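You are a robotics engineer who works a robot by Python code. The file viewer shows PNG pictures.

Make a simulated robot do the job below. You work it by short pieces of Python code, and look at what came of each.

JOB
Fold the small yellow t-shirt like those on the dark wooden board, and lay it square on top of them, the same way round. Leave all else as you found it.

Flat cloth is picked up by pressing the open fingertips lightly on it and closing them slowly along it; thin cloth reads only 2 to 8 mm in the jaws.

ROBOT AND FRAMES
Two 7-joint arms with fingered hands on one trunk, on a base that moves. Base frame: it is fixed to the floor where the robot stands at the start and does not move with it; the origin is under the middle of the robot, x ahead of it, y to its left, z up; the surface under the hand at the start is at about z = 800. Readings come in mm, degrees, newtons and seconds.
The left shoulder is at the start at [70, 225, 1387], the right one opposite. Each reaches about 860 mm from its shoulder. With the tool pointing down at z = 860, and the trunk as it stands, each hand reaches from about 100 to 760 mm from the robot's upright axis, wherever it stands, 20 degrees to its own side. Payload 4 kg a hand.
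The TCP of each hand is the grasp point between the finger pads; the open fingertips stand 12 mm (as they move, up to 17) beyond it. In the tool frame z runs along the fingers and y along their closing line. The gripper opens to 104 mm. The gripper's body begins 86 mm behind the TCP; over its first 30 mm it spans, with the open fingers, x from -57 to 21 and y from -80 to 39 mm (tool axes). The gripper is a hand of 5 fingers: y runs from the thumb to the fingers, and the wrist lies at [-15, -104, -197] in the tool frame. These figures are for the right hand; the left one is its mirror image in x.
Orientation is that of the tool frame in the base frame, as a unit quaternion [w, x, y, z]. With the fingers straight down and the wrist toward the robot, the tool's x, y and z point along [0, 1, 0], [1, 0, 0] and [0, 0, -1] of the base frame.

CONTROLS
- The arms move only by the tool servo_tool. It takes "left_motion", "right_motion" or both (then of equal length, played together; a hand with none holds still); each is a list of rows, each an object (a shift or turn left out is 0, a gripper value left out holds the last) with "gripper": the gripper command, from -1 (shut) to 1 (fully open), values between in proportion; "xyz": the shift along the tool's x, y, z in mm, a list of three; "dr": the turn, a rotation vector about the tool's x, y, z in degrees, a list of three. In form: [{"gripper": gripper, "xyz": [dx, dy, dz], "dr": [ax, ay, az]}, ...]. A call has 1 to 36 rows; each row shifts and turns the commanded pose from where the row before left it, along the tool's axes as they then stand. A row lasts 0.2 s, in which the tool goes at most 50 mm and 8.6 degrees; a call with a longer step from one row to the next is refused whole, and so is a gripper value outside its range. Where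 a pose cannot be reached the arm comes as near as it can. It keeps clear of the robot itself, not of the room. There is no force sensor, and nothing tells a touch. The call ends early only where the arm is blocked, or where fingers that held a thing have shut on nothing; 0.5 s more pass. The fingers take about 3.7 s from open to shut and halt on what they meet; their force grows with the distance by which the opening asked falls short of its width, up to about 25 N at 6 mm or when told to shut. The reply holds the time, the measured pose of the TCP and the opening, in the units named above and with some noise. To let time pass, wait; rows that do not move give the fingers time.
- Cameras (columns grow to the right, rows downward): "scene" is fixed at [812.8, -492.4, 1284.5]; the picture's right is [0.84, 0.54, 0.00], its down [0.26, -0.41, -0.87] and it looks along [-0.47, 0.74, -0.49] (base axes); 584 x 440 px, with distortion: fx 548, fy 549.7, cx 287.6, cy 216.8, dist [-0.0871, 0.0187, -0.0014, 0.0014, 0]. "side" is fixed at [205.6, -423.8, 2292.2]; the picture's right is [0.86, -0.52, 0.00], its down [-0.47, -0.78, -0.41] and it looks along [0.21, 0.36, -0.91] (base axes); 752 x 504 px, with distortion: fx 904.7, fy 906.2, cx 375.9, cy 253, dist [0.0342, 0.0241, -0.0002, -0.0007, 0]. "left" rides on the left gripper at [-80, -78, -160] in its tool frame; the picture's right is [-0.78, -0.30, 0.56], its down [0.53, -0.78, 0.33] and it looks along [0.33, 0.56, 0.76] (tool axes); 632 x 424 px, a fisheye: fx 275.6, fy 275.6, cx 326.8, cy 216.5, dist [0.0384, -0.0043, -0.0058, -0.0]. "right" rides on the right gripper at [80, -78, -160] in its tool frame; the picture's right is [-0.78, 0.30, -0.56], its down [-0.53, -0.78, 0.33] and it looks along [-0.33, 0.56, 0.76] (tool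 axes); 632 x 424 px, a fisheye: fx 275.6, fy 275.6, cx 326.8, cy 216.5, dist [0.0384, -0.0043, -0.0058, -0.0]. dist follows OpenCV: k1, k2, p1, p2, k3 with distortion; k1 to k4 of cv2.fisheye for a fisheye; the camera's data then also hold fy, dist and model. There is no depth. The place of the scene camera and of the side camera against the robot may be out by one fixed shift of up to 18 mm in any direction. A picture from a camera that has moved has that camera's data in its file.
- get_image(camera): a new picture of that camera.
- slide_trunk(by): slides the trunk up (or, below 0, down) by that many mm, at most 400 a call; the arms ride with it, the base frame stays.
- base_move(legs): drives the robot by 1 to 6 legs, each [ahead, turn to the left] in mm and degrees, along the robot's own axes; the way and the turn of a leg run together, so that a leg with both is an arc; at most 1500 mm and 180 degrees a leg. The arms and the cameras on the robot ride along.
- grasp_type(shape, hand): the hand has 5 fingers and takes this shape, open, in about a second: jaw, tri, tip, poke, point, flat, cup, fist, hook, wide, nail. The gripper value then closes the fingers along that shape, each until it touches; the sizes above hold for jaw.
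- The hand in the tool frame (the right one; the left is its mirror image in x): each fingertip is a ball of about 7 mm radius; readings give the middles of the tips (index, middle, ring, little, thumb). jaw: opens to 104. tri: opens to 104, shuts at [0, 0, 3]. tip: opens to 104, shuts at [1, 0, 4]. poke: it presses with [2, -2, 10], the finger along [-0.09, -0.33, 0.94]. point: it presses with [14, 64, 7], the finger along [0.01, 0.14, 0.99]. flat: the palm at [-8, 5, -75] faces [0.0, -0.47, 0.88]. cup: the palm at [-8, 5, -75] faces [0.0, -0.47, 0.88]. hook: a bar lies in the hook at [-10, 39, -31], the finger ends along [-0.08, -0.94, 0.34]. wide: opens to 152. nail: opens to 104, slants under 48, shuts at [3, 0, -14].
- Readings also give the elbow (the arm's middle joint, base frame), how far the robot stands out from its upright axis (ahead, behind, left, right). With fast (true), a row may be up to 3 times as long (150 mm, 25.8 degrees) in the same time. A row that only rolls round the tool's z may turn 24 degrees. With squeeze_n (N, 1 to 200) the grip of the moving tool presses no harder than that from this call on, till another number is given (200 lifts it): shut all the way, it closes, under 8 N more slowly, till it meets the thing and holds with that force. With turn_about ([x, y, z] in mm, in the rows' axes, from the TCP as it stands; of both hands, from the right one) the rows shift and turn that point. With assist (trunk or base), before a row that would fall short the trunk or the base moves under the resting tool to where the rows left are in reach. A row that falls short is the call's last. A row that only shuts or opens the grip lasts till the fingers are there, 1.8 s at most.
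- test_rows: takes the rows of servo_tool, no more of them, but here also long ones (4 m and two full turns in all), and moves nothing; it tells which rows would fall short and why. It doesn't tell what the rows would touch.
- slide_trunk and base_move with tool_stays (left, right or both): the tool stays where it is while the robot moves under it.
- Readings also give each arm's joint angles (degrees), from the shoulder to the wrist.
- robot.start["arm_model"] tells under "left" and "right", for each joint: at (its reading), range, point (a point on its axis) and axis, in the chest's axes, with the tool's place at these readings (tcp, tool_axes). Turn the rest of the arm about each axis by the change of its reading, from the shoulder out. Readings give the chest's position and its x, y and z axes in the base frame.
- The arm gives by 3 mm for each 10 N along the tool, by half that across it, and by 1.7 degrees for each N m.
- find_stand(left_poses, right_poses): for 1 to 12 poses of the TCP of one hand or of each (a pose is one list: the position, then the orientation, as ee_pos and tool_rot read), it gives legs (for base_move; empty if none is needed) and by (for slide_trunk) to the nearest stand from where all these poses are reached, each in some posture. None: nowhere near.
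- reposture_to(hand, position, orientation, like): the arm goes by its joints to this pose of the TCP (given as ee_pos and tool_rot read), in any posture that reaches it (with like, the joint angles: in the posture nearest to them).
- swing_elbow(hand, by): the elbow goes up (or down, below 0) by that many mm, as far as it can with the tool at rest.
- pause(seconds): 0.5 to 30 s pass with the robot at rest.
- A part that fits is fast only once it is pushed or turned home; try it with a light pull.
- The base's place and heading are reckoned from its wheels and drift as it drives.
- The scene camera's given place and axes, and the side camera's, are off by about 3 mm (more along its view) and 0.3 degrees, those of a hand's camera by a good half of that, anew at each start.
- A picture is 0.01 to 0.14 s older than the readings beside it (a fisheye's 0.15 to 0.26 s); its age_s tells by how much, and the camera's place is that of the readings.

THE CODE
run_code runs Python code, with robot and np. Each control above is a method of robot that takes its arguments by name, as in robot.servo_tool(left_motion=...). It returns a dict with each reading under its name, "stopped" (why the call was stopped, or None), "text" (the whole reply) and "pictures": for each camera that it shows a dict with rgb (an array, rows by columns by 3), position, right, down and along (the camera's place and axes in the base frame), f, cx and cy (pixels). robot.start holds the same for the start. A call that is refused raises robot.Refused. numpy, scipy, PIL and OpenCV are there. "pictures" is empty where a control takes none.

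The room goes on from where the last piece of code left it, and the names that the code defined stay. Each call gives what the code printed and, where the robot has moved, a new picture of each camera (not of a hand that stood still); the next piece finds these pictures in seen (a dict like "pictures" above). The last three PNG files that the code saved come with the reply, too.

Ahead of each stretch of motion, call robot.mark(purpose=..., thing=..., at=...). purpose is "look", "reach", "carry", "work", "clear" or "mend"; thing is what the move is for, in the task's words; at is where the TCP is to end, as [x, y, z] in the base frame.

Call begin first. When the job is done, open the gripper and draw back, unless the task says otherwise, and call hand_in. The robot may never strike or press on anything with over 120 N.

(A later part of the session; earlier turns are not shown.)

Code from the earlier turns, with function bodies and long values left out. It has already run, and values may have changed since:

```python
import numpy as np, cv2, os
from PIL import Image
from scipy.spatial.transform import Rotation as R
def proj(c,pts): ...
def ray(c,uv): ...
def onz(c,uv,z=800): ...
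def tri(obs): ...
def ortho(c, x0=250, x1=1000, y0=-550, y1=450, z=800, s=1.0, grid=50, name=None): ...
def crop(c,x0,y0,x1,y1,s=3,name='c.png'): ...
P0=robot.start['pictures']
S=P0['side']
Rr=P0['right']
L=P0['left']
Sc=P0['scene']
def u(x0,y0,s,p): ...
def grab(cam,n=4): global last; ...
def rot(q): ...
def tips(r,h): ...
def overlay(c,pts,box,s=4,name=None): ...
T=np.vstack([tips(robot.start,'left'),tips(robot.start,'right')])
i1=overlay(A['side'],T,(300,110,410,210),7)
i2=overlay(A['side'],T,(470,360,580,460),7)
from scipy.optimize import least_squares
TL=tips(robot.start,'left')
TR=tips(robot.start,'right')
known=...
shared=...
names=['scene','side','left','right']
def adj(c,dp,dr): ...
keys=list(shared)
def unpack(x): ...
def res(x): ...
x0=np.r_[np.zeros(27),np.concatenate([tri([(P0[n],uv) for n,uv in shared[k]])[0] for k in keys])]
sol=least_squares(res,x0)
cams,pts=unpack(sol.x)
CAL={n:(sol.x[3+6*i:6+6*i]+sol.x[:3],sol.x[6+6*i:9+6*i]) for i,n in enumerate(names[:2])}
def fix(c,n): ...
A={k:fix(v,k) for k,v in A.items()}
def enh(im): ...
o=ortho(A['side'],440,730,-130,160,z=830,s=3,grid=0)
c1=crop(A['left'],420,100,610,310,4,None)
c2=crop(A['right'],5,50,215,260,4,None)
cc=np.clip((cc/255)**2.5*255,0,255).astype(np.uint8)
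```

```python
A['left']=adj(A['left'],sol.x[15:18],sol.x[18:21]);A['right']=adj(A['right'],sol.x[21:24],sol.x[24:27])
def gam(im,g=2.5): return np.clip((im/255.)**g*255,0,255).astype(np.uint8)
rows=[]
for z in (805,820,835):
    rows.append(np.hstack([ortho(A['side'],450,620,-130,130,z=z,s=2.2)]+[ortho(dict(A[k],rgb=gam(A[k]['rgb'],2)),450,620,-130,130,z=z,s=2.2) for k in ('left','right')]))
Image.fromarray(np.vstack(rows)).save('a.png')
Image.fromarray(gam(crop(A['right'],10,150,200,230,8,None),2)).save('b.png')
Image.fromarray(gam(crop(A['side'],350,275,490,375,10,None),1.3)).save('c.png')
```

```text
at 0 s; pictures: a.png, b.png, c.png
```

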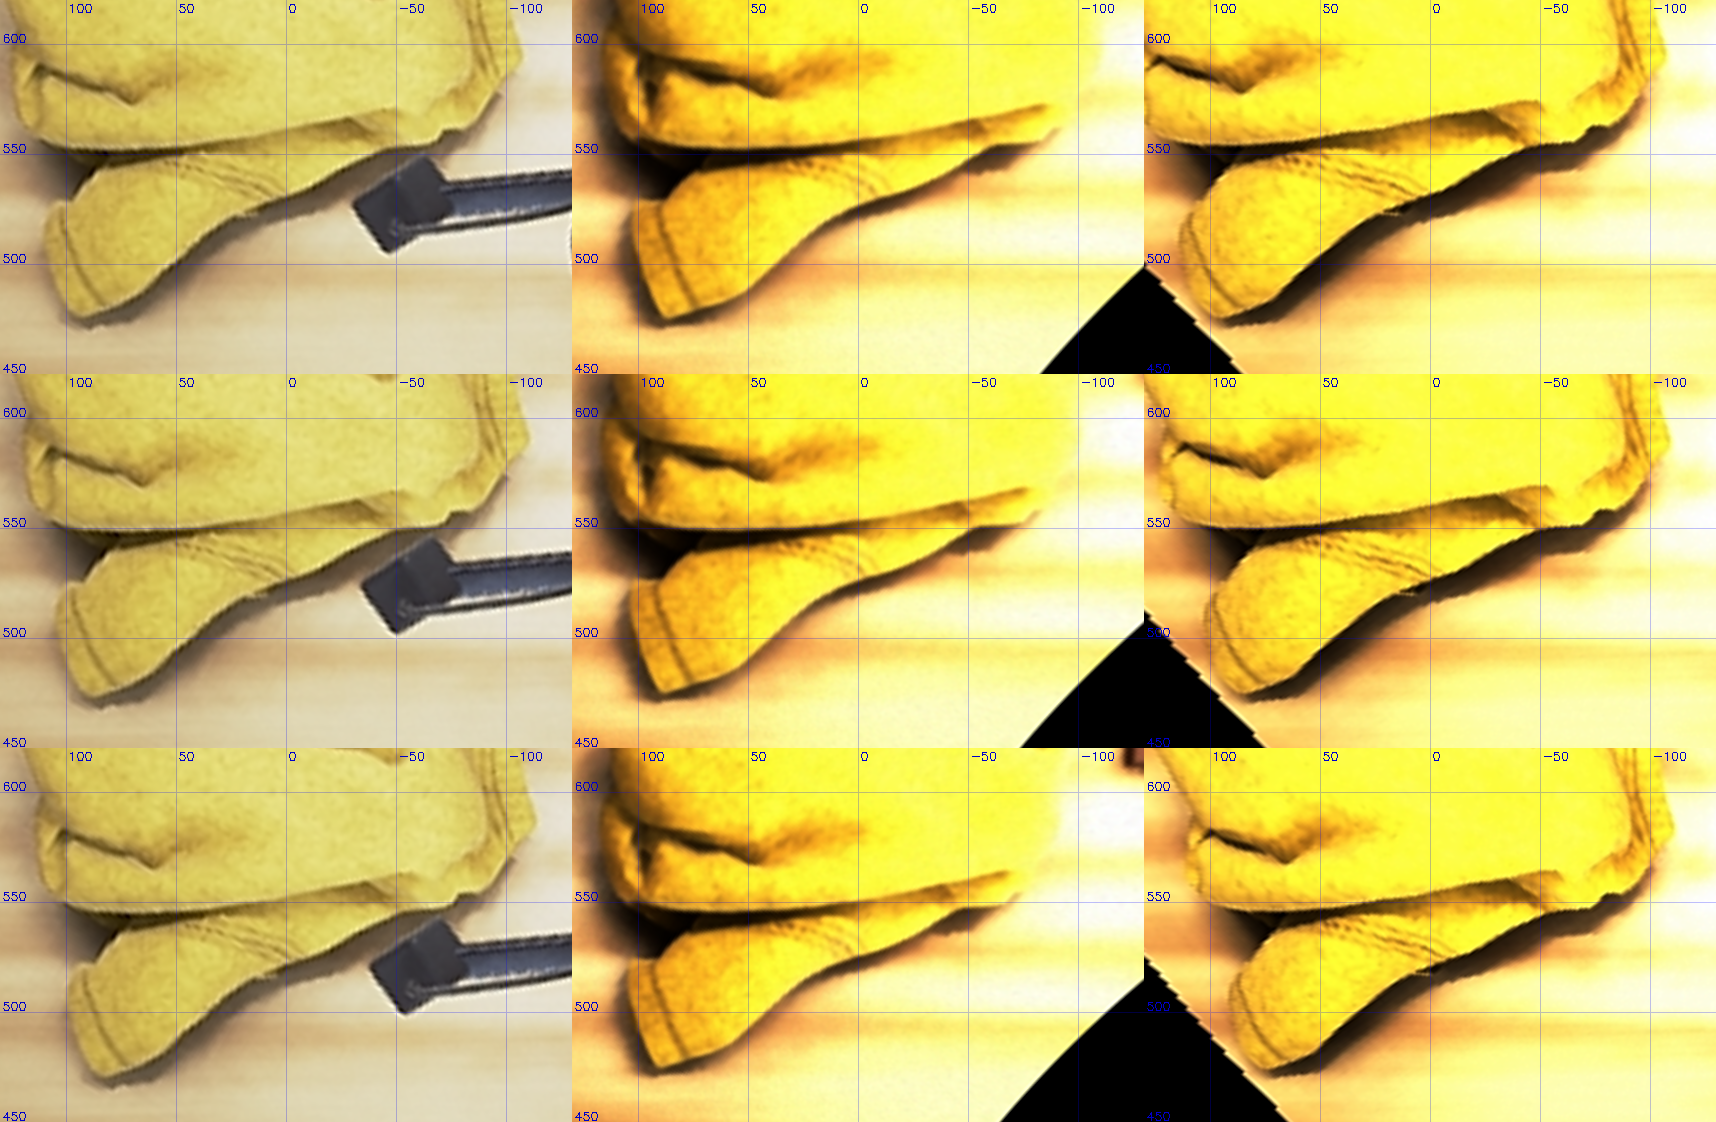

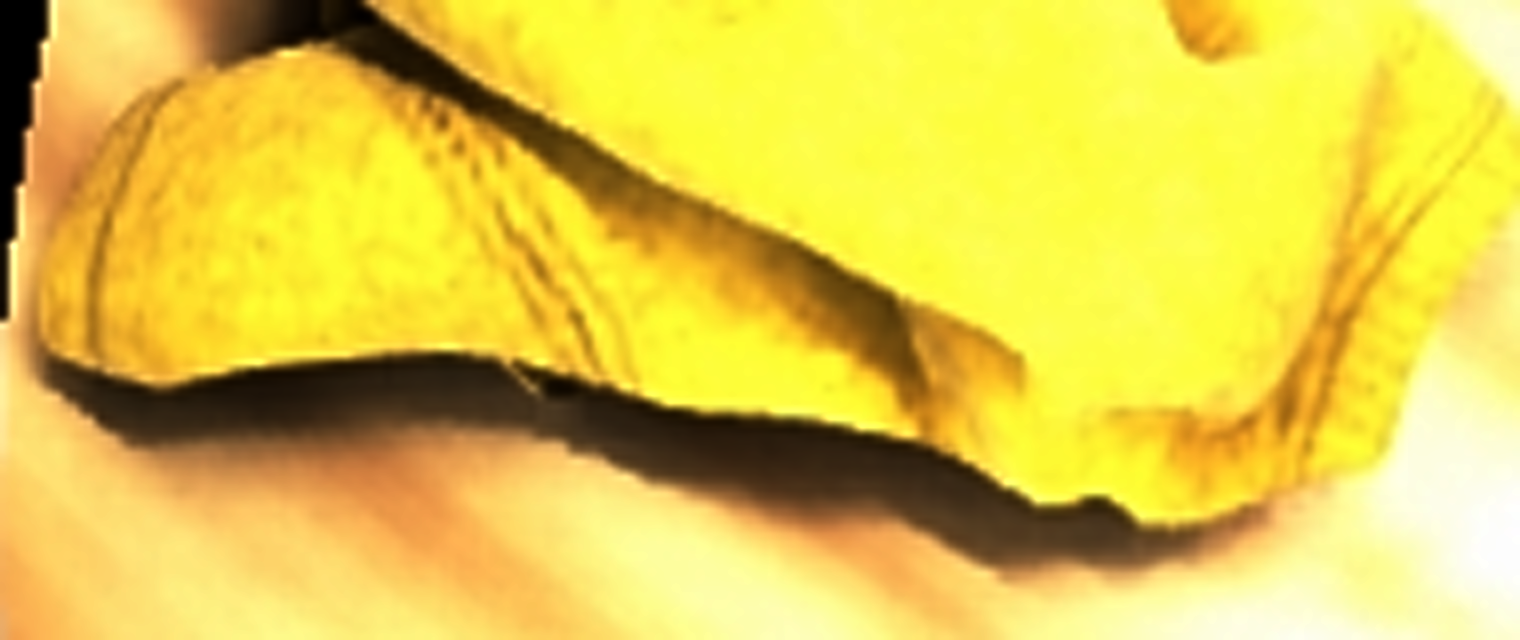

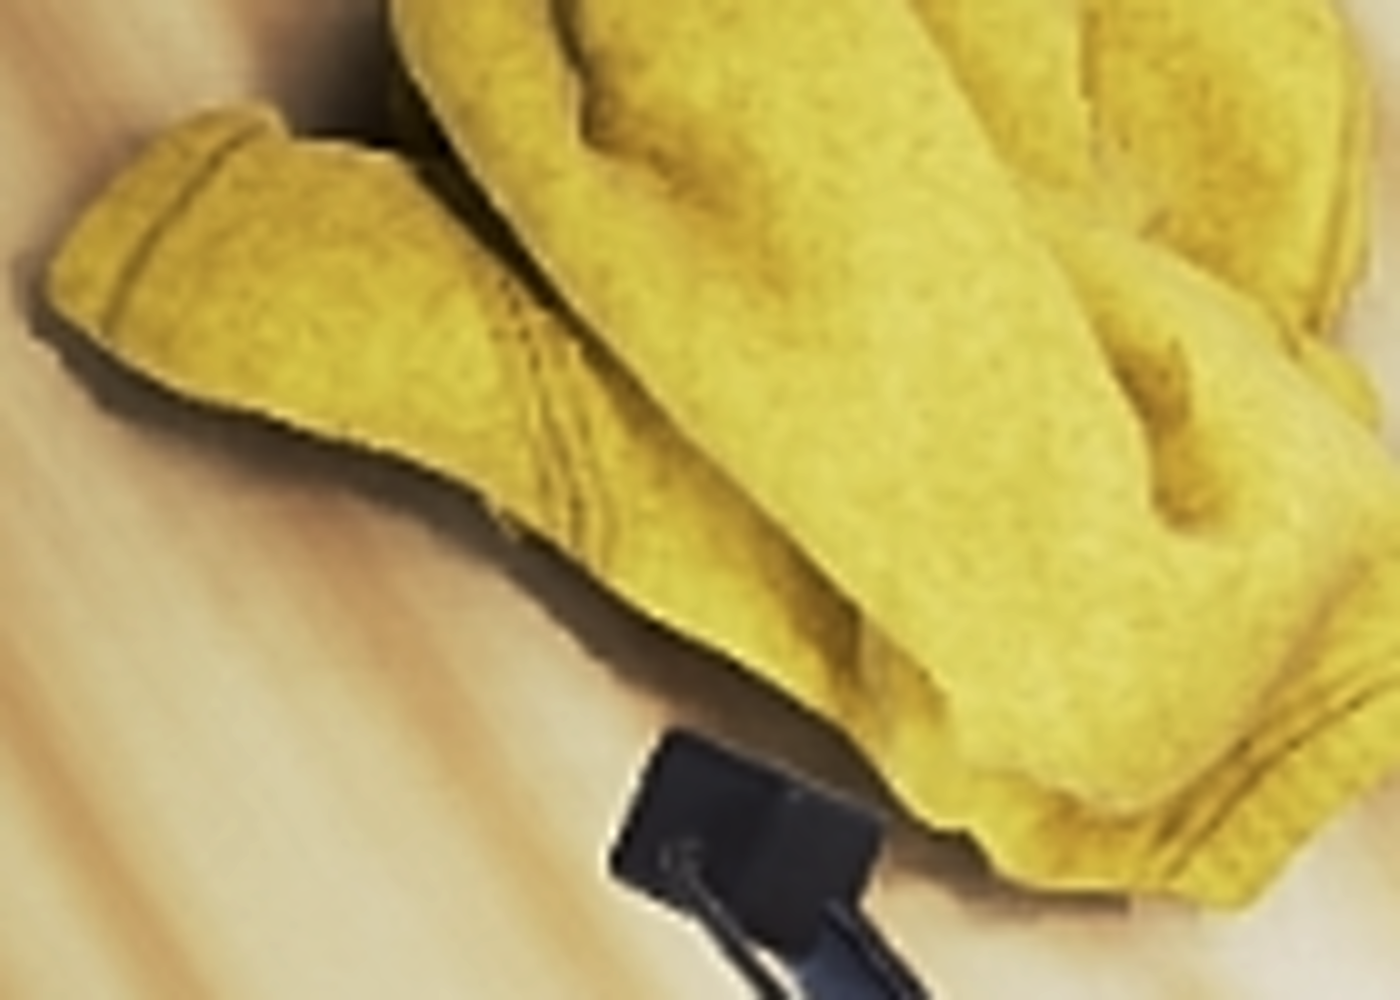

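```python
from scipy.spatial.transform import Slerp
from scipy.interpolate import PchipInterpolator
R0=R.from_matrix(np.array([[0,1,0],[1,0,0],[0,0,-1.]]).T)
def ori(yaw=0,tilt=0,roll=0):
    return R.from_euler('z',yaw,degrees=True)*R.from_euler('y',-tilt,degrees=True)*R.from_euler('x',roll,degrees=True)*R0
def ypr(r):
    a=(r*R0.inv()).as_euler('ZYX',degrees=True); return np.array([a[0],-a[1],a[2]])
def quat(r): q=r.as_quat(); return [q[3],q[0],q[1],q[2]]
ST=robot.start
GR={'left':104.,'right':104.}
def cur(h): return np.r_[ST[h+'_ee_pos'],ypr(rot(ST[h+'_tool_rot'])),GR[h]]
def plan(W,v=40,w=7.5,nmin=None):
    # W: {hand:[[x,y,z,yaw,tilt,roll,open_mm],...]} same count; returns rows per hand
    Q={h:np.vstack([cur(h)]+[np.array(p,float) for p in W[h]]) for h in W}
    m=len(next(iter(Q.values())))-1
    vs=np.broadcast_to(v,(m,))
    n=[]
    for i in range(m):
        k=1
        for h,q in Q.items():
            ang=np.degrees((ori(*q[i,3:6]).inv()*ori(*q[i+1,3:6])).magnitude())
            k=max(k,np.linalg.norm(q[i+1,:3]-q[i,:3])/vs[i],ang/w)
        if nmin is not None: k=max(k,np.broadcast_to(nmin,(m,))[i])
        n.append(k)
    t=np.r_[0,np.cumsum(n)]
    N=int(np.ceil(t[-1]-1e-6))
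    while True:
        out={};ok=True
        for h,q in Q.items():
            s=PchipInterpolator(t,q)(np.linspace(0,t[-1],N+1));rows=[]
            for a,b in zip(s[:-1],s[1:]):
                ra=ori(*a[3:6]);rb=ori(*b[3:6])
                d=ra.inv().apply(b[:3]-a[:3]);dr=np.degrees((ra.inv()*rb).as_rotvec())
                if np.linalg.norm(d)>49.5 or np.linalg.norm(dr)>8.5: ok=False
                rows.append({'gripper':float(np.clip(b[6]/52-1,-1,1)),'xyz':[float(x) for x in d],'dr':[float(x) for x in dr]})
            out[h+'_motion']=rows
        if ok: return out
        N+=1
def show(r):
    print('t',r.get('time_s'),'stopped',r['stopped'],'out',r.get('stands out'),'chest',r.get('chest position'),'base',r.get('robot x, y, heading'))
    for h in ('left','right'):
        if h+'_ee_pos' in r: print(' ',h,r[h+'_ee_pos'],ypr(rot(r[h+'_tool_rot'])).round(1),'w',r[h+'_gripper_width'],'elb',r[h+'_elbow'],r[h+'_joint angles'])
def upd(r):
    global ST
    ST=dict(ST);ST.update({k:v for k,v in r.items() if k!='pictures'});show(r);return r
def go(W,v=40,w=7.5,nmin=None,**kw):
    rows=plan(W,v,w,nmin);N=len(next(iter(rows.values())))
    k=int(np.ceil(N/36));sz=int(np.ceil(N/k))
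    for i in range(0,N,sz):
        r=upd(robot.servo_tool(**{h:x[i:i+sz] for h,x in rows.items()},**kw))
        for h in W: GR[h]=(rows[h+'_motion'][min(i+sz,N)-1]['gripper']+1)*52
        if r['stopped']: print(r['text']);break
    return r
def test(W,v=40,w=7.5):
    rows=plan(W,v,w);N=len(next(iter(rows.values())))
    if N>36: print('rows',N,'(first 36 tested)')
    r=robot.test_rows(**{h:x[:36] for h,x in rows.items()});print(N,r['text']);return r
print('floor/wall',onz(A['side'],[(240,393),(200,412),(270,375)],0).round())
print('top of baseboard at z=70',onz(A['side'],[(240,374),(200,397)],70).round())
crop(A['side'],120,220,400,504,3,'a.png')
test({'left':[[520,15,900,20,10,0,40],[527,5,828,20,10,0,40],[520,130,1180,-10,45,0,0]]})
```

```text
floor/wall [[243. 313.   0.]
 [132. 322.   0.]
 [332. 315.   0.]]
top of baseboard at z=70 [[265. 335.  70.]
 [151. 334.  70.]]
35 every row is in reach
left fingertips at the last pose, as now bent (base frame): [[562.0, 117.0, 1219.0], [566.0, 133.0, 1219.0], [567.0, 151.0, 1222.0], [554.0, 168.0, 1234.0], [480.0, 137.0, 1137.0]]
at 0 s; pictures: scene, side, a.png
```

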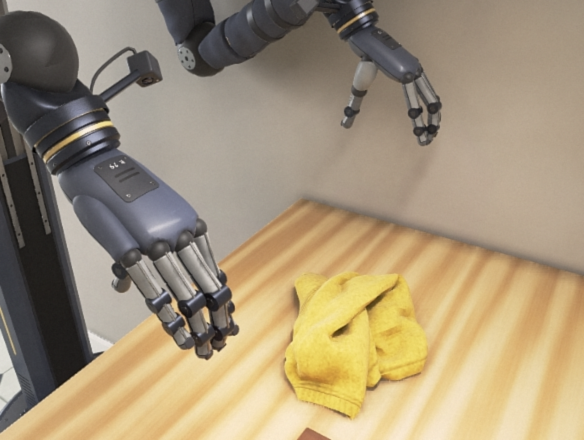

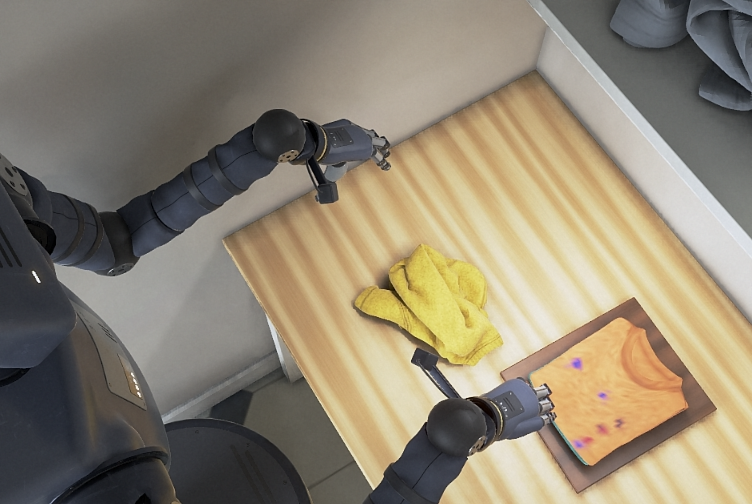

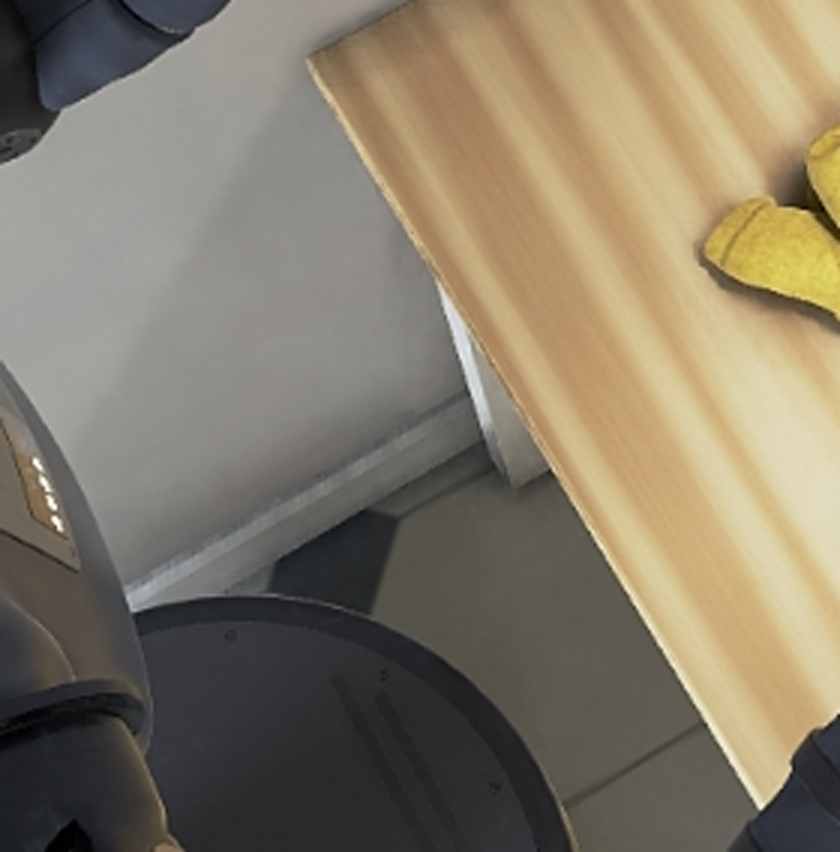

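```python
robot.mark(purpose='reach',thing='yellow t-shirt, visible shoulder',at=[527,5,826])
r=go({'left':[[520,70,950,12,7,0,65],[516,3,885,20,10,0,42]]},v=38)
print(r['left_fingertips'])
def look(cams=('side','scene','left','right'),n=2):
    global A
    A=dict(A)
    for k in cams: A[k]=fix(grab(k,n),k)
look()
T=tips(ST,'left');print(T.round())
Image.fromarray(np.hstack([ortho(A['side'],450,620,-130,130,z=828,s=3),ortho(dict(A['left'],rgb=gam(A['left']['rgb'],1.5)),450,620,-130,130,z=828,s=3)])).save('a.png')
```

```text
t 2.0 stopped None out [610.0, 270.0, 310.0, 400.0] chest [-0.0, 0.3, 1387.3] base [1.1, 3.7, 0.0]
  left [516.0, 3.3, 885.3] [19.8 10.1 -0. ] w 42.8 elb [176.0, 204.0, 1075.0] [16.5, -1.0, -50.2, 79.5, -33.0, -75.5, 74.7]
  right [537.1, -227.2, 993.8] [ 0.2 -0.  -0.2] w 103.7 elb [154.0, -329.0, 1085.0] [11.9, 19.2, -12.8, 107.1, 11.6, -78.1, 17.6]
[[-6.1, 26.7, 3.7], [10.9, 27.8, 4.4], [26.8, 29.3, -0.2], [42.1, 30.7, -11.1], [0.3, -28.3, 3.1]]
[[543.   7. 886.]
 [539.  23. 886.]
 [534.  38. 891.]
 [528.  52. 902.]
 [490.  -6. 877.]]
at 2 s; pictures: scene, left, side, a.png
```

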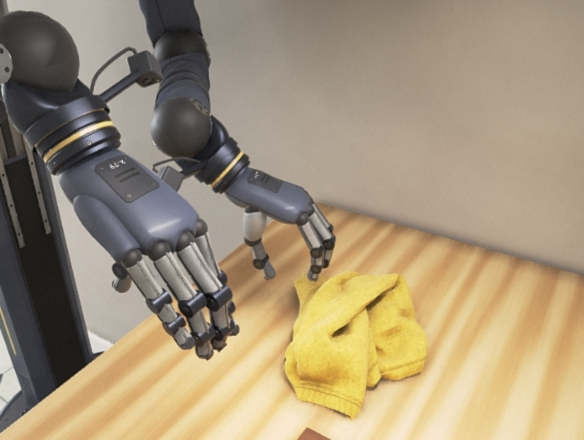

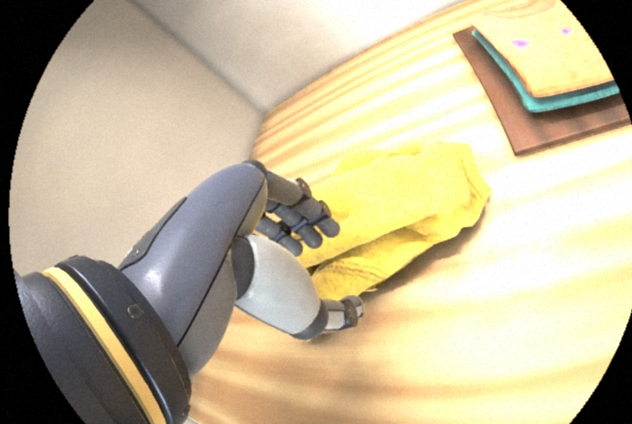

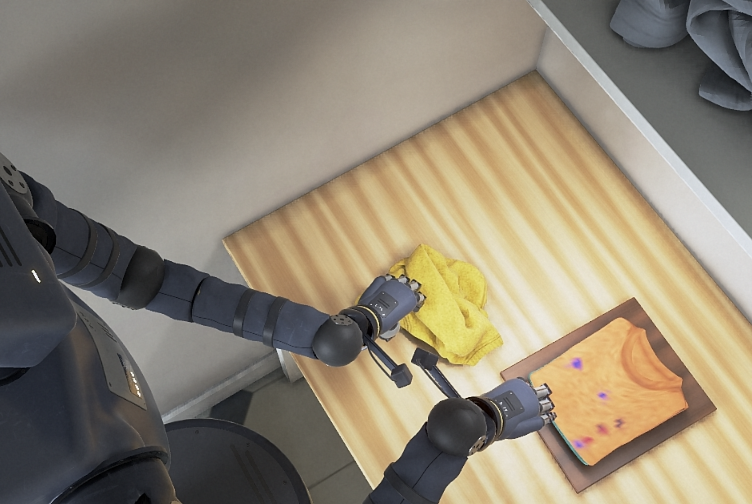

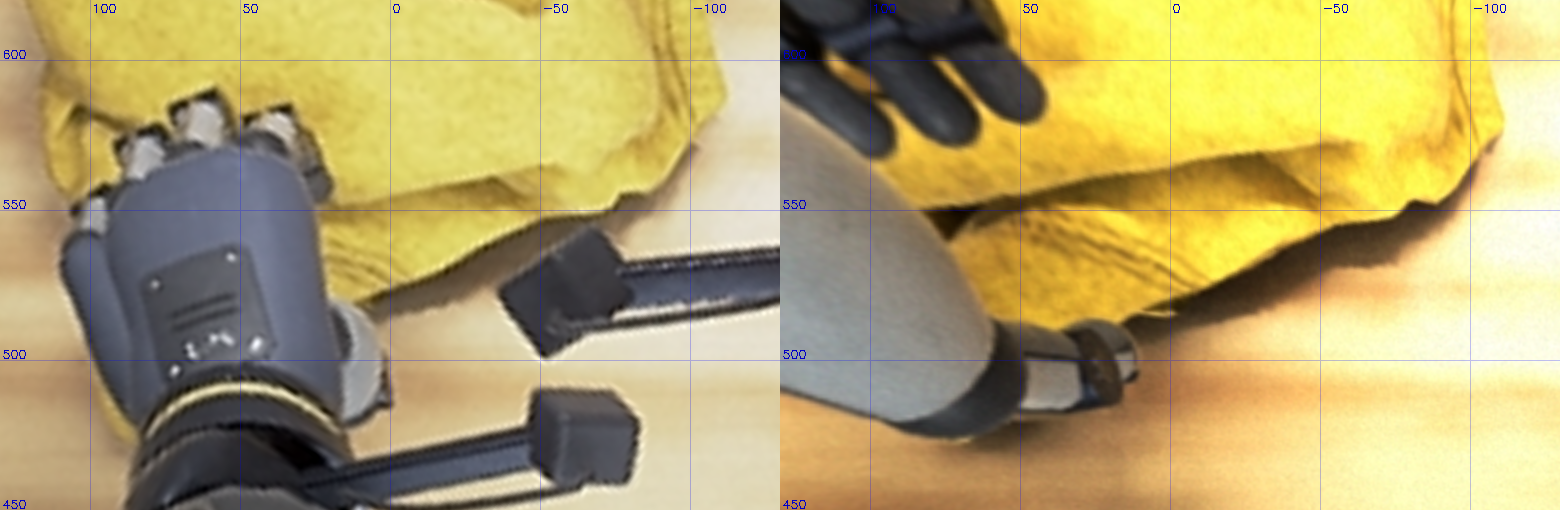

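```python
robot.mark(purpose='reach',thing='yellow t-shirt, visible shoulder',at=[521,-2,821])
r=go({'left':[[519,-2,824,20,10,0,42],[521,-2,821,20,10,0,30],[523,-1,821,20,10,0,0],[523,-1,821,20,10,0,0]]},v=22,nmin=[3,2,5,1])
print(r['left_fingertips'])
```

```text
t 6.6 stopped stopped in row 10 (left hand): the held thing left the tool; the commanded pose is now the measured one out [610.0, 270.0, 310.0, 400.0] chest [0.2, -0.1, 1386.9] base [1.1, 3.7, 0.0]
  left [522.3, -1.5, 821.1] [20.2 10.1 -0.1] w 0.0 elb [206.0, 200.9, 1087.0] [22.7, -1.2, -60.2, 63.2, -29.2, -69.2, 89.1]
  right [537.1, -227.5, 993.6] [ 0.2 -0.  -0.2] w 103.7 elb [154.0, -329.0, 1085.0] [12.0, 19.2, -12.8, 107.2, 11.6, -78.2, 17.6]
time_s: 6.6
left_ee_pos: [522.3, -1.5, 821.1]
left_tool_rot: [0.051, 0.57, 0.817, 0.072]
left_gripper_width: 0.0
left_shape: jaw
left_fingertips: [[-7.3, 5.4, 5.3], [10.8, 3.5, 4.5], [26.6, -0.2, 0.1], [43.2, 2.7, -11.4], [1.5, -3.7, 3.8]]
left_joint angles: [22.7, -1.2, -60.2, 63.2, -29.2, -69.2, 89.1]
left_elbow: [206.0, 200.9, 1087.0]
right_ee_pos: [537.1, -227.5, 993.6]
right_tool_rot: [0.001, 0.706, 0.708, -0.001]
right_gripper_width: 103.7
right_shape: jaw
right_fingertips: [[5.4, 57.3, 3.2], [-10.6, 58.5, 3.3], [-28.0, 59.6, 0.4], [-42.5, 56.7, -19.3], [0.4, -59.2, 1.9]]
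right_joint angles: [12.0, 19.2, -12.8, 107.2, 11.6, -78.2, 17.6]
right_elbow: [154.0, -329.0, 1085.0]
left joints allow a turn about the tool's z of: [90.0, -10.0]
trunk travel left (down, up): [-882.0, 58.0]
robot x, y, heading: [1.1, 3.7, 0.0]
stands out: [610.0, 270.0, 310.0, 400.0]
chest position: [0.2, -0.1, 1386.9]
chest axes: [[1.0, 0.0, -0.0001], [0.0, 1.0, 0.0001], [0.0001, -0.0001, 1.0]]
stopped in row 10 (left hand): the held thing left the tool; the commanded pose is now the measured one
[[-7.3, 5.4, 5.3], [10.8, 3.5, 4.5], [26.6, -0.2, 0.1], [43.2, 2.7, -11.4], [1.5, -3.7, 3.8]]
at 7 s; pictures: scene, left, side
```

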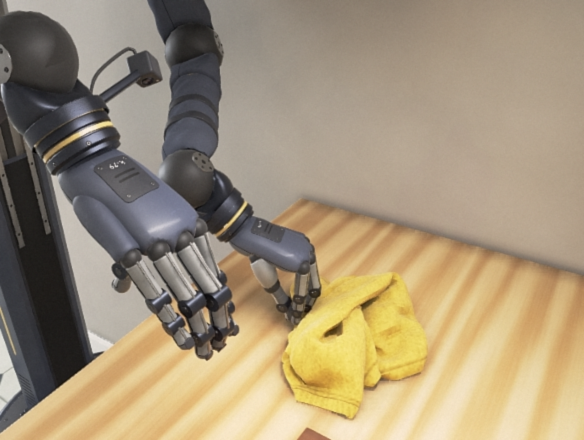

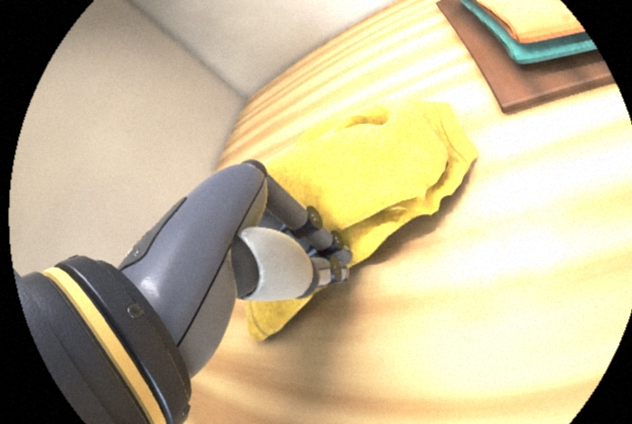

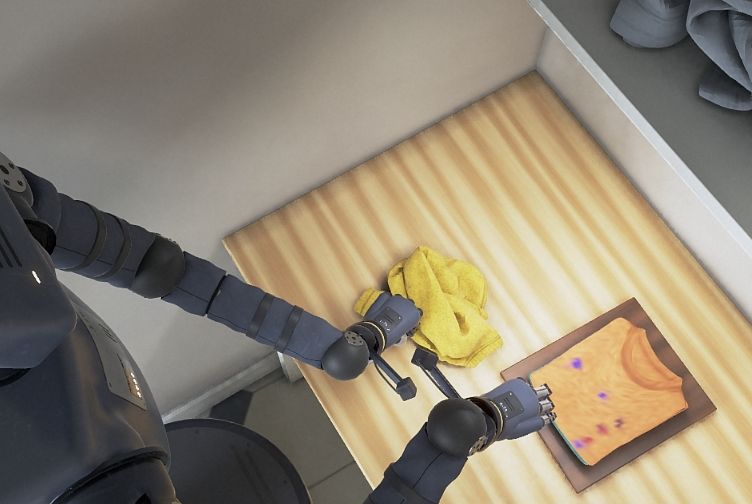

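```python
look(n=3)
Image.fromarray(gam(crop(A['left'],240,170,440,330,6,None),1.0)).save('a.png')
crop(A['scene'],240,250,400,400,6,'b.png')
crop(A['right'],5,70,215,260,5,'c.png')
```

```text
at 7 s; pictures: a.png, b.png, c.png
```

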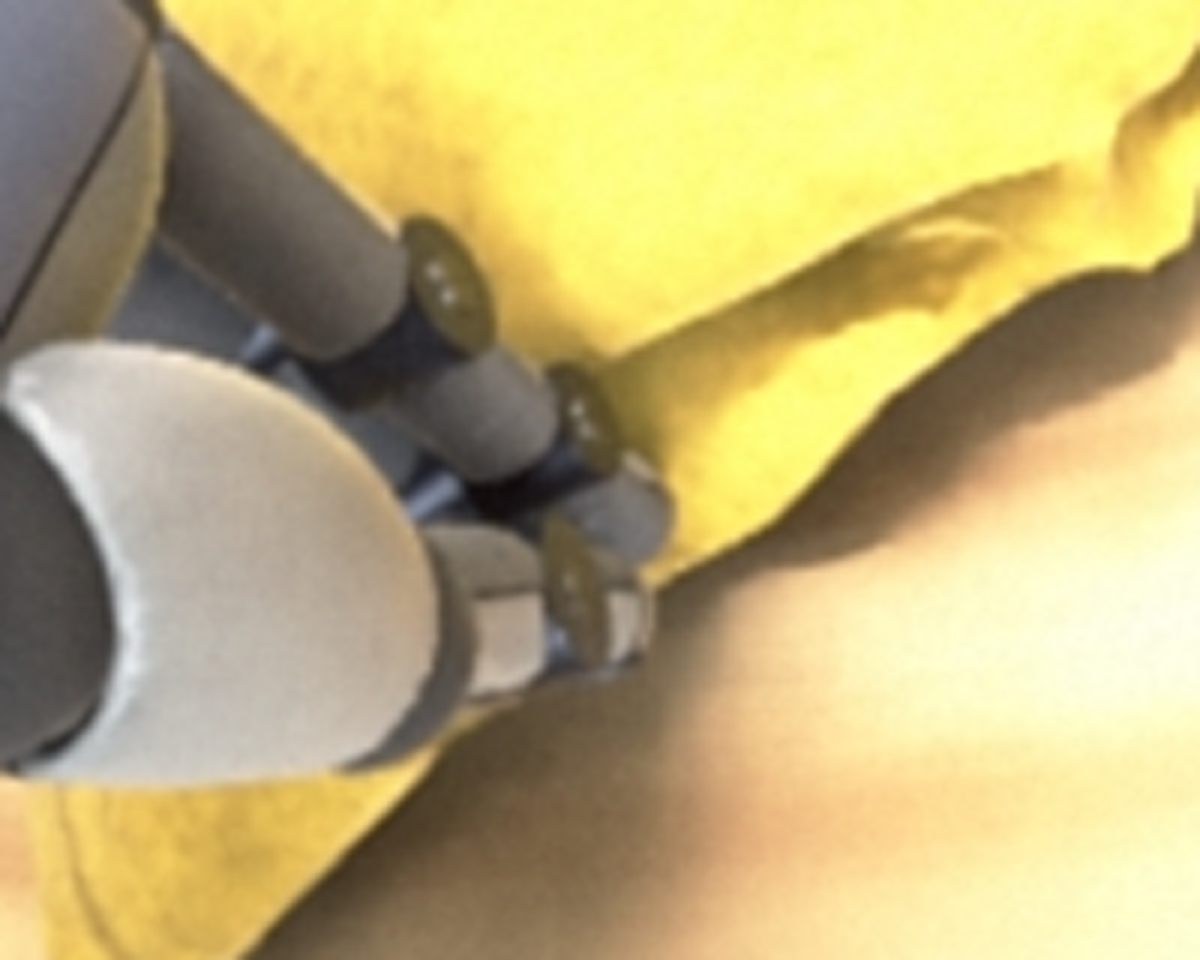

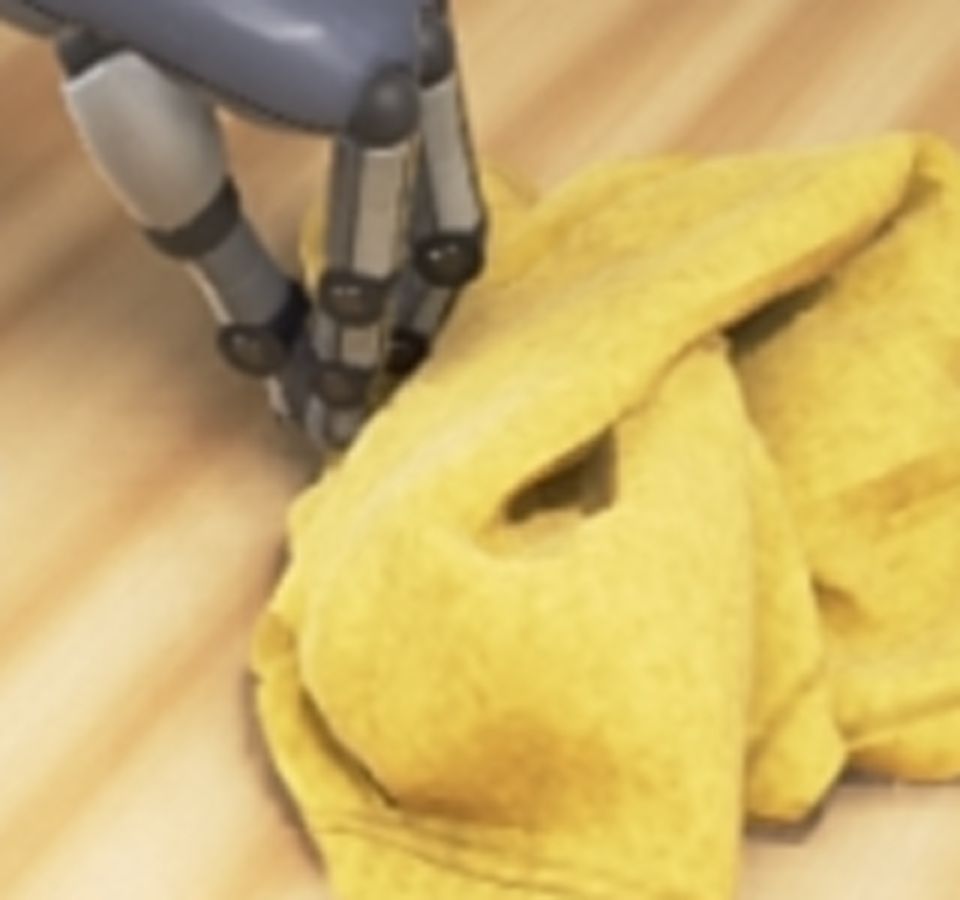

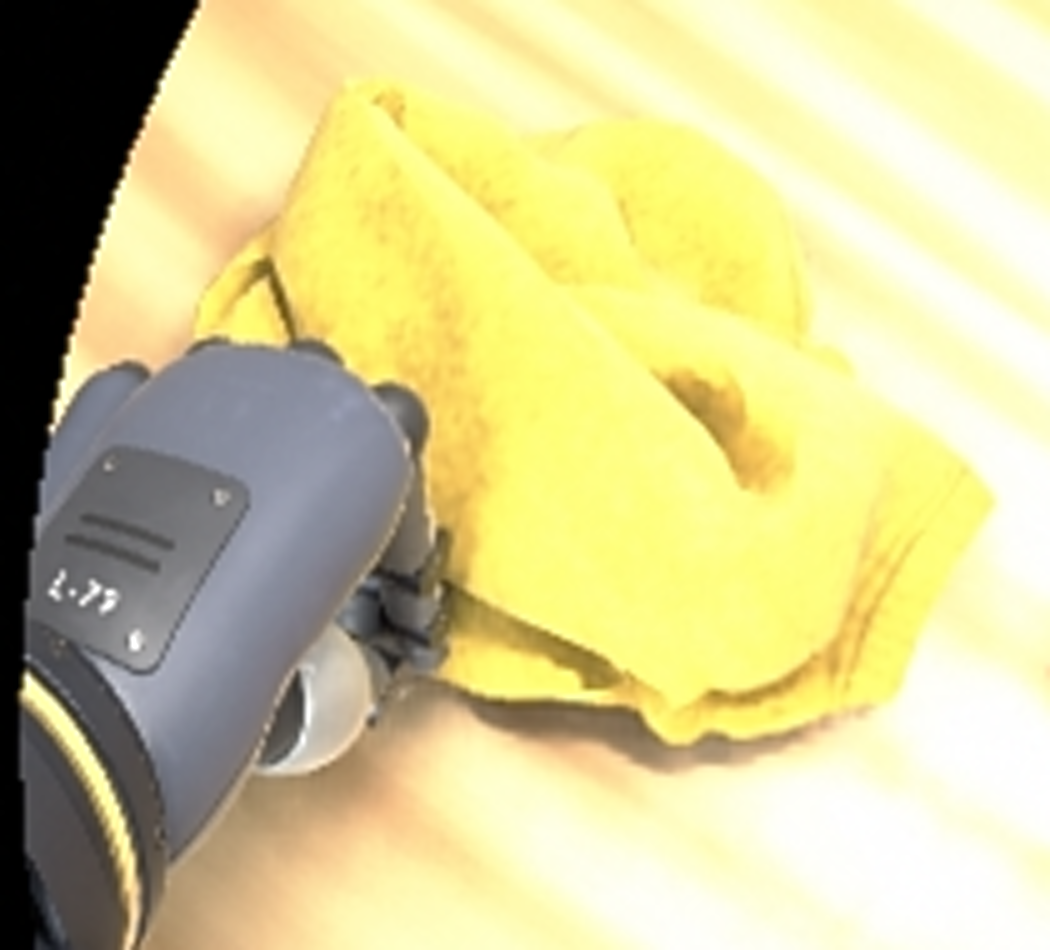

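```python
robot.mark(purpose='mend',thing='yellow t-shirt, visible shoulder',at=[526,2,811])
r=go({'left':[[521,0,838,20,6,0,18],[523,2,838,20,2,0,48],[526,2,811,20,0,0,48]]},v=12,nmin=[2,4,3])
print(r['left_fingertips']);print(tips(ST,'left').round(1))
look(('left',),2)
crop(A['left'],240,170,440,330,5,'a.png')
```

```text
t 9.0 stopped None out [610.0, 270.0, 310.0, 400.0] chest [-2.2, -0.1, 1387.0] base [1.1, 3.7, 0.0]
  left [526.8, 1.5, 816.9] [20.2  0.6 -0. ] w 46.9 elb [219.0, 198.0, 1093.0] [24.9, -1.8, -54.8, 61.4, -18.1, -67.9, 79.9]
  right [535.5, -227.5, 994.5] [ 0.2  0.1 -0.1] w 103.7 elb [154.0, -329.0, 1085.0] [11.9, 19.2, -12.8, 107.1, 11.6, -78.1, 17.6]
[[-5.6, 30.3, 4.5], [11.1, 29.6, 3.2], [26.8, 31.4, 0.4], [43.0, 32.7, -12.2], [-0.5, -31.7, 3.2]]
[[557.2   6.7 812.7]
 [550.8  22.1 814. ]
 [547.   37.5 816.8]
 [542.5  53.1 829.4]
 [497.3  -9.9 813.4]]
at 9 s; pictures: scene, left, side, a.png
```

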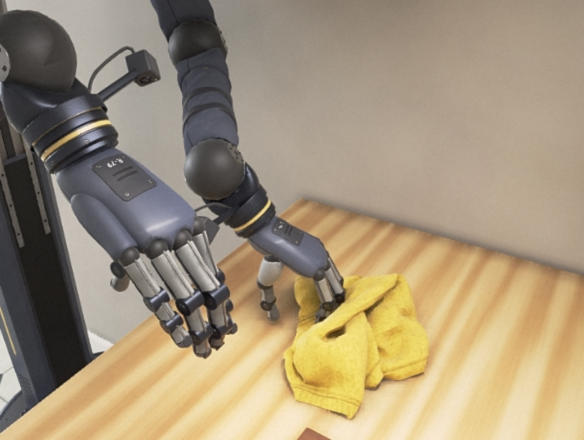

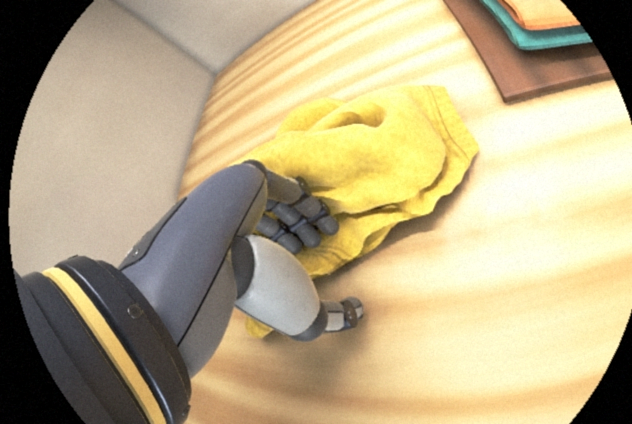

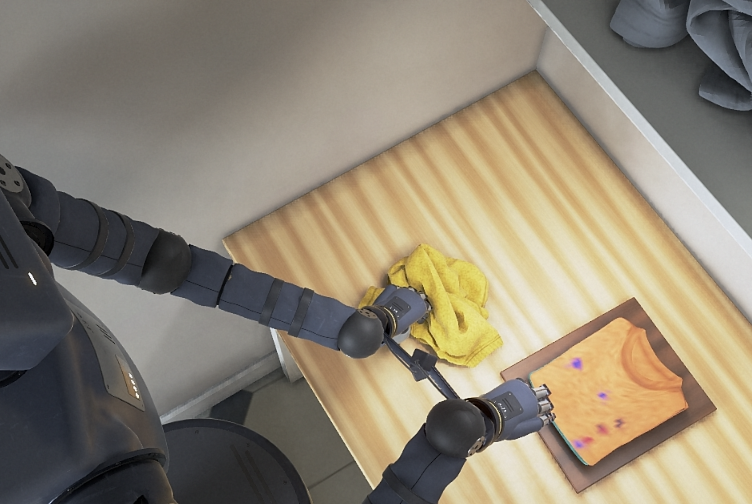

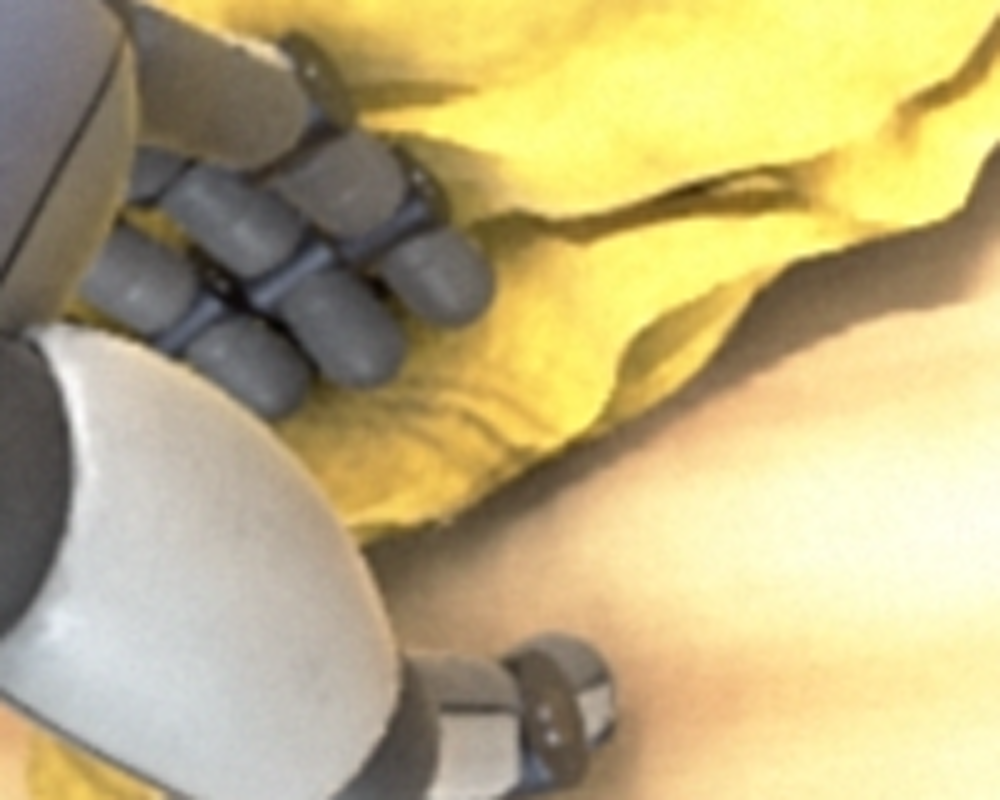

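```python
def rows_close(h,o0,o1=0,n=10,dz=0,dy=0):
    os_=np.linspace(o0,o1,n+1)[1:]
    return [{'gripper':float(o/52-1),'xyz':[0,dy/n,(dz if i==0 else 0)+0.01],'dr':[0,0,0]} for i,o in enumerate(os_)]
r=upd(robot.servo_tool(left_motion=rows_close('left',48,0,10,dz=-3,dy=4)+[{'gripper':-1}]));GR['left']=0
print(r['left_fingertips'])
look(('left','scene'),2)
crop(A['left'],240,170,440,330,5,'a.png')
```

```text
t 13.4 stopped None out [610.0, 270.0, 310.0, 400.0] chest [-0.5, -0.1, 1386.9] base [1.1, 3.7, 0.0]
  left [531.1, 3.2, 816.7] [20.1  0.2  0.1] w 7.8 elb [221.0, 199.0, 1094.0] [25.3, -1.8, -54.4, 61.0, -17.5, -67.6, 79.2]
  right [536.6, -227.5, 994.0] [ 0.2 -0.  -0.2] w 103.7 elb [154.0, -329.0, 1085.0] [12.0, 19.2, -12.8, 107.2, 11.6, -78.2, 17.6]
[[-8.2, 11.1, 2.7], [10.7, 10.1, 1.8], [28.0, 8.8, 0.3], [42.9, 9.0, -11.2], [-0.3, 0.3, -1.3]]
at 15 s; pictures: scene, left, side, a.png
```

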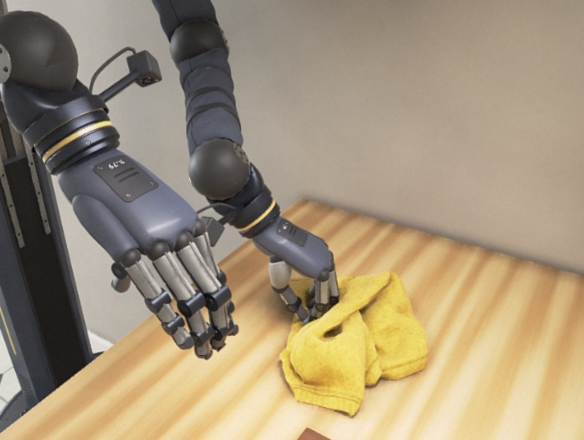

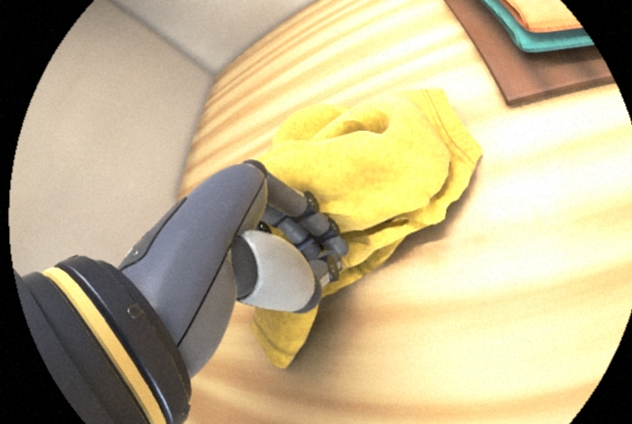

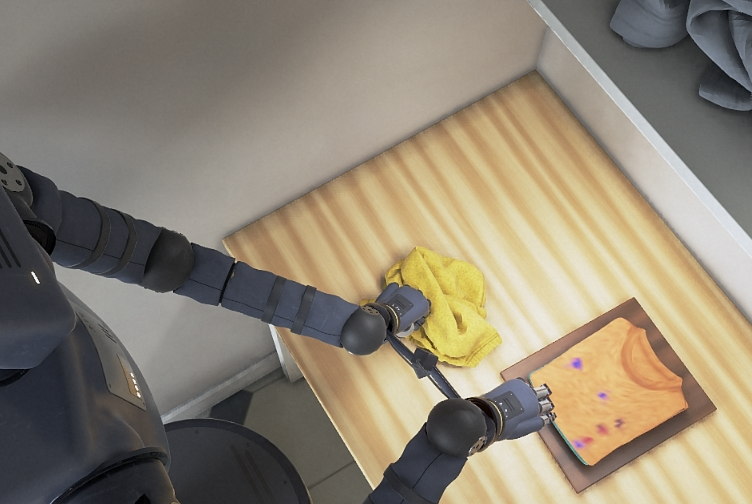

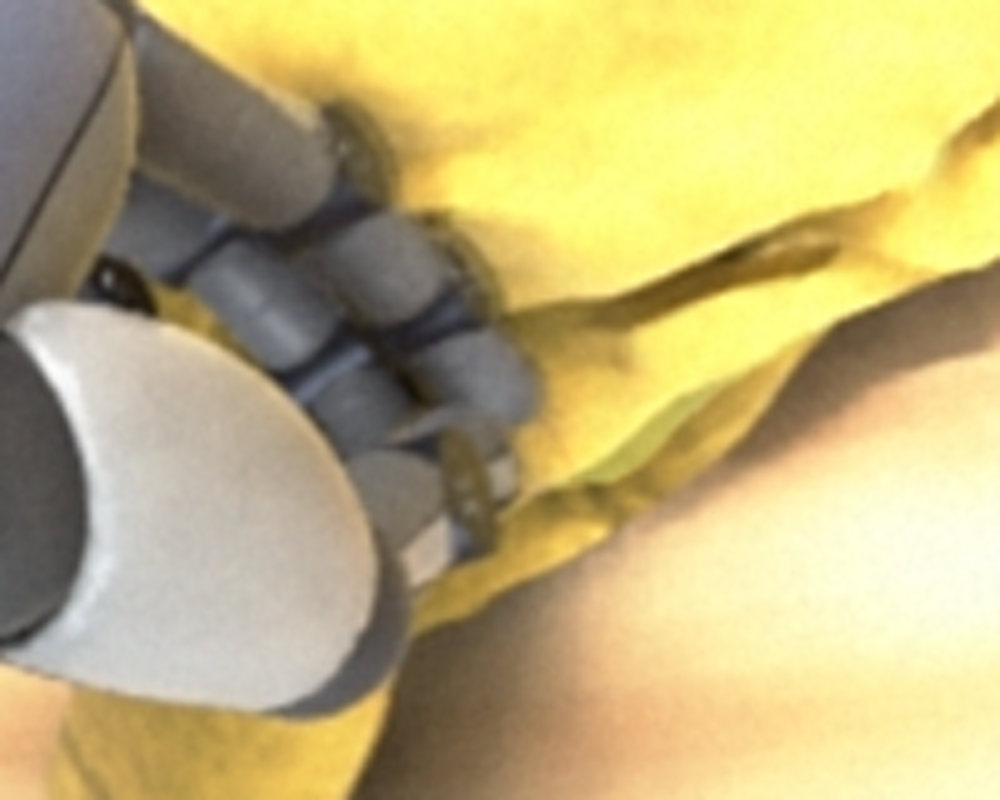

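```python
robot.mark(purpose='work',thing='yellow t-shirt, lift to shake out',at=[525,12,870])
r=go({'left':[[527,10,865,18,0,0,0]]},v=14)
print(r['left_fingertips'])
look(('left','scene'),2)
crop(A['left'],240,170,440,330,5,'a.png')
```

```text
t 15.9 stopped None out [610.0, 270.0, 310.0, 400.0] chest [0.1, 0.1, 1386.6] base [1.1, 3.7, 0.0]
  left [525.4, 10.4, 862.7] [18.2 -0.1 -0.1] w 6.6 elb [219.0, 226.0, 1092.1] [24.8, 3.0, -54.4, 74.7, -13.6, -75.3, 74.0]
  right [537.1, -227.4, 994.0] [ 0.2 -0.  -0.2] w 103.7 elb [154.0, -329.0, 1084.0] [12.0, 19.2, -12.8, 107.2, 11.6, -78.3, 17.6]
[[-6.3, 10.7, 3.1], [10.7, 10.1, 1.8], [27.8, 7.5, -0.4], [43.7, 9.6, -12.3], [1.0, 2.1, -1.7]]
at 16 s; pictures: scene, left, side, a.png
```

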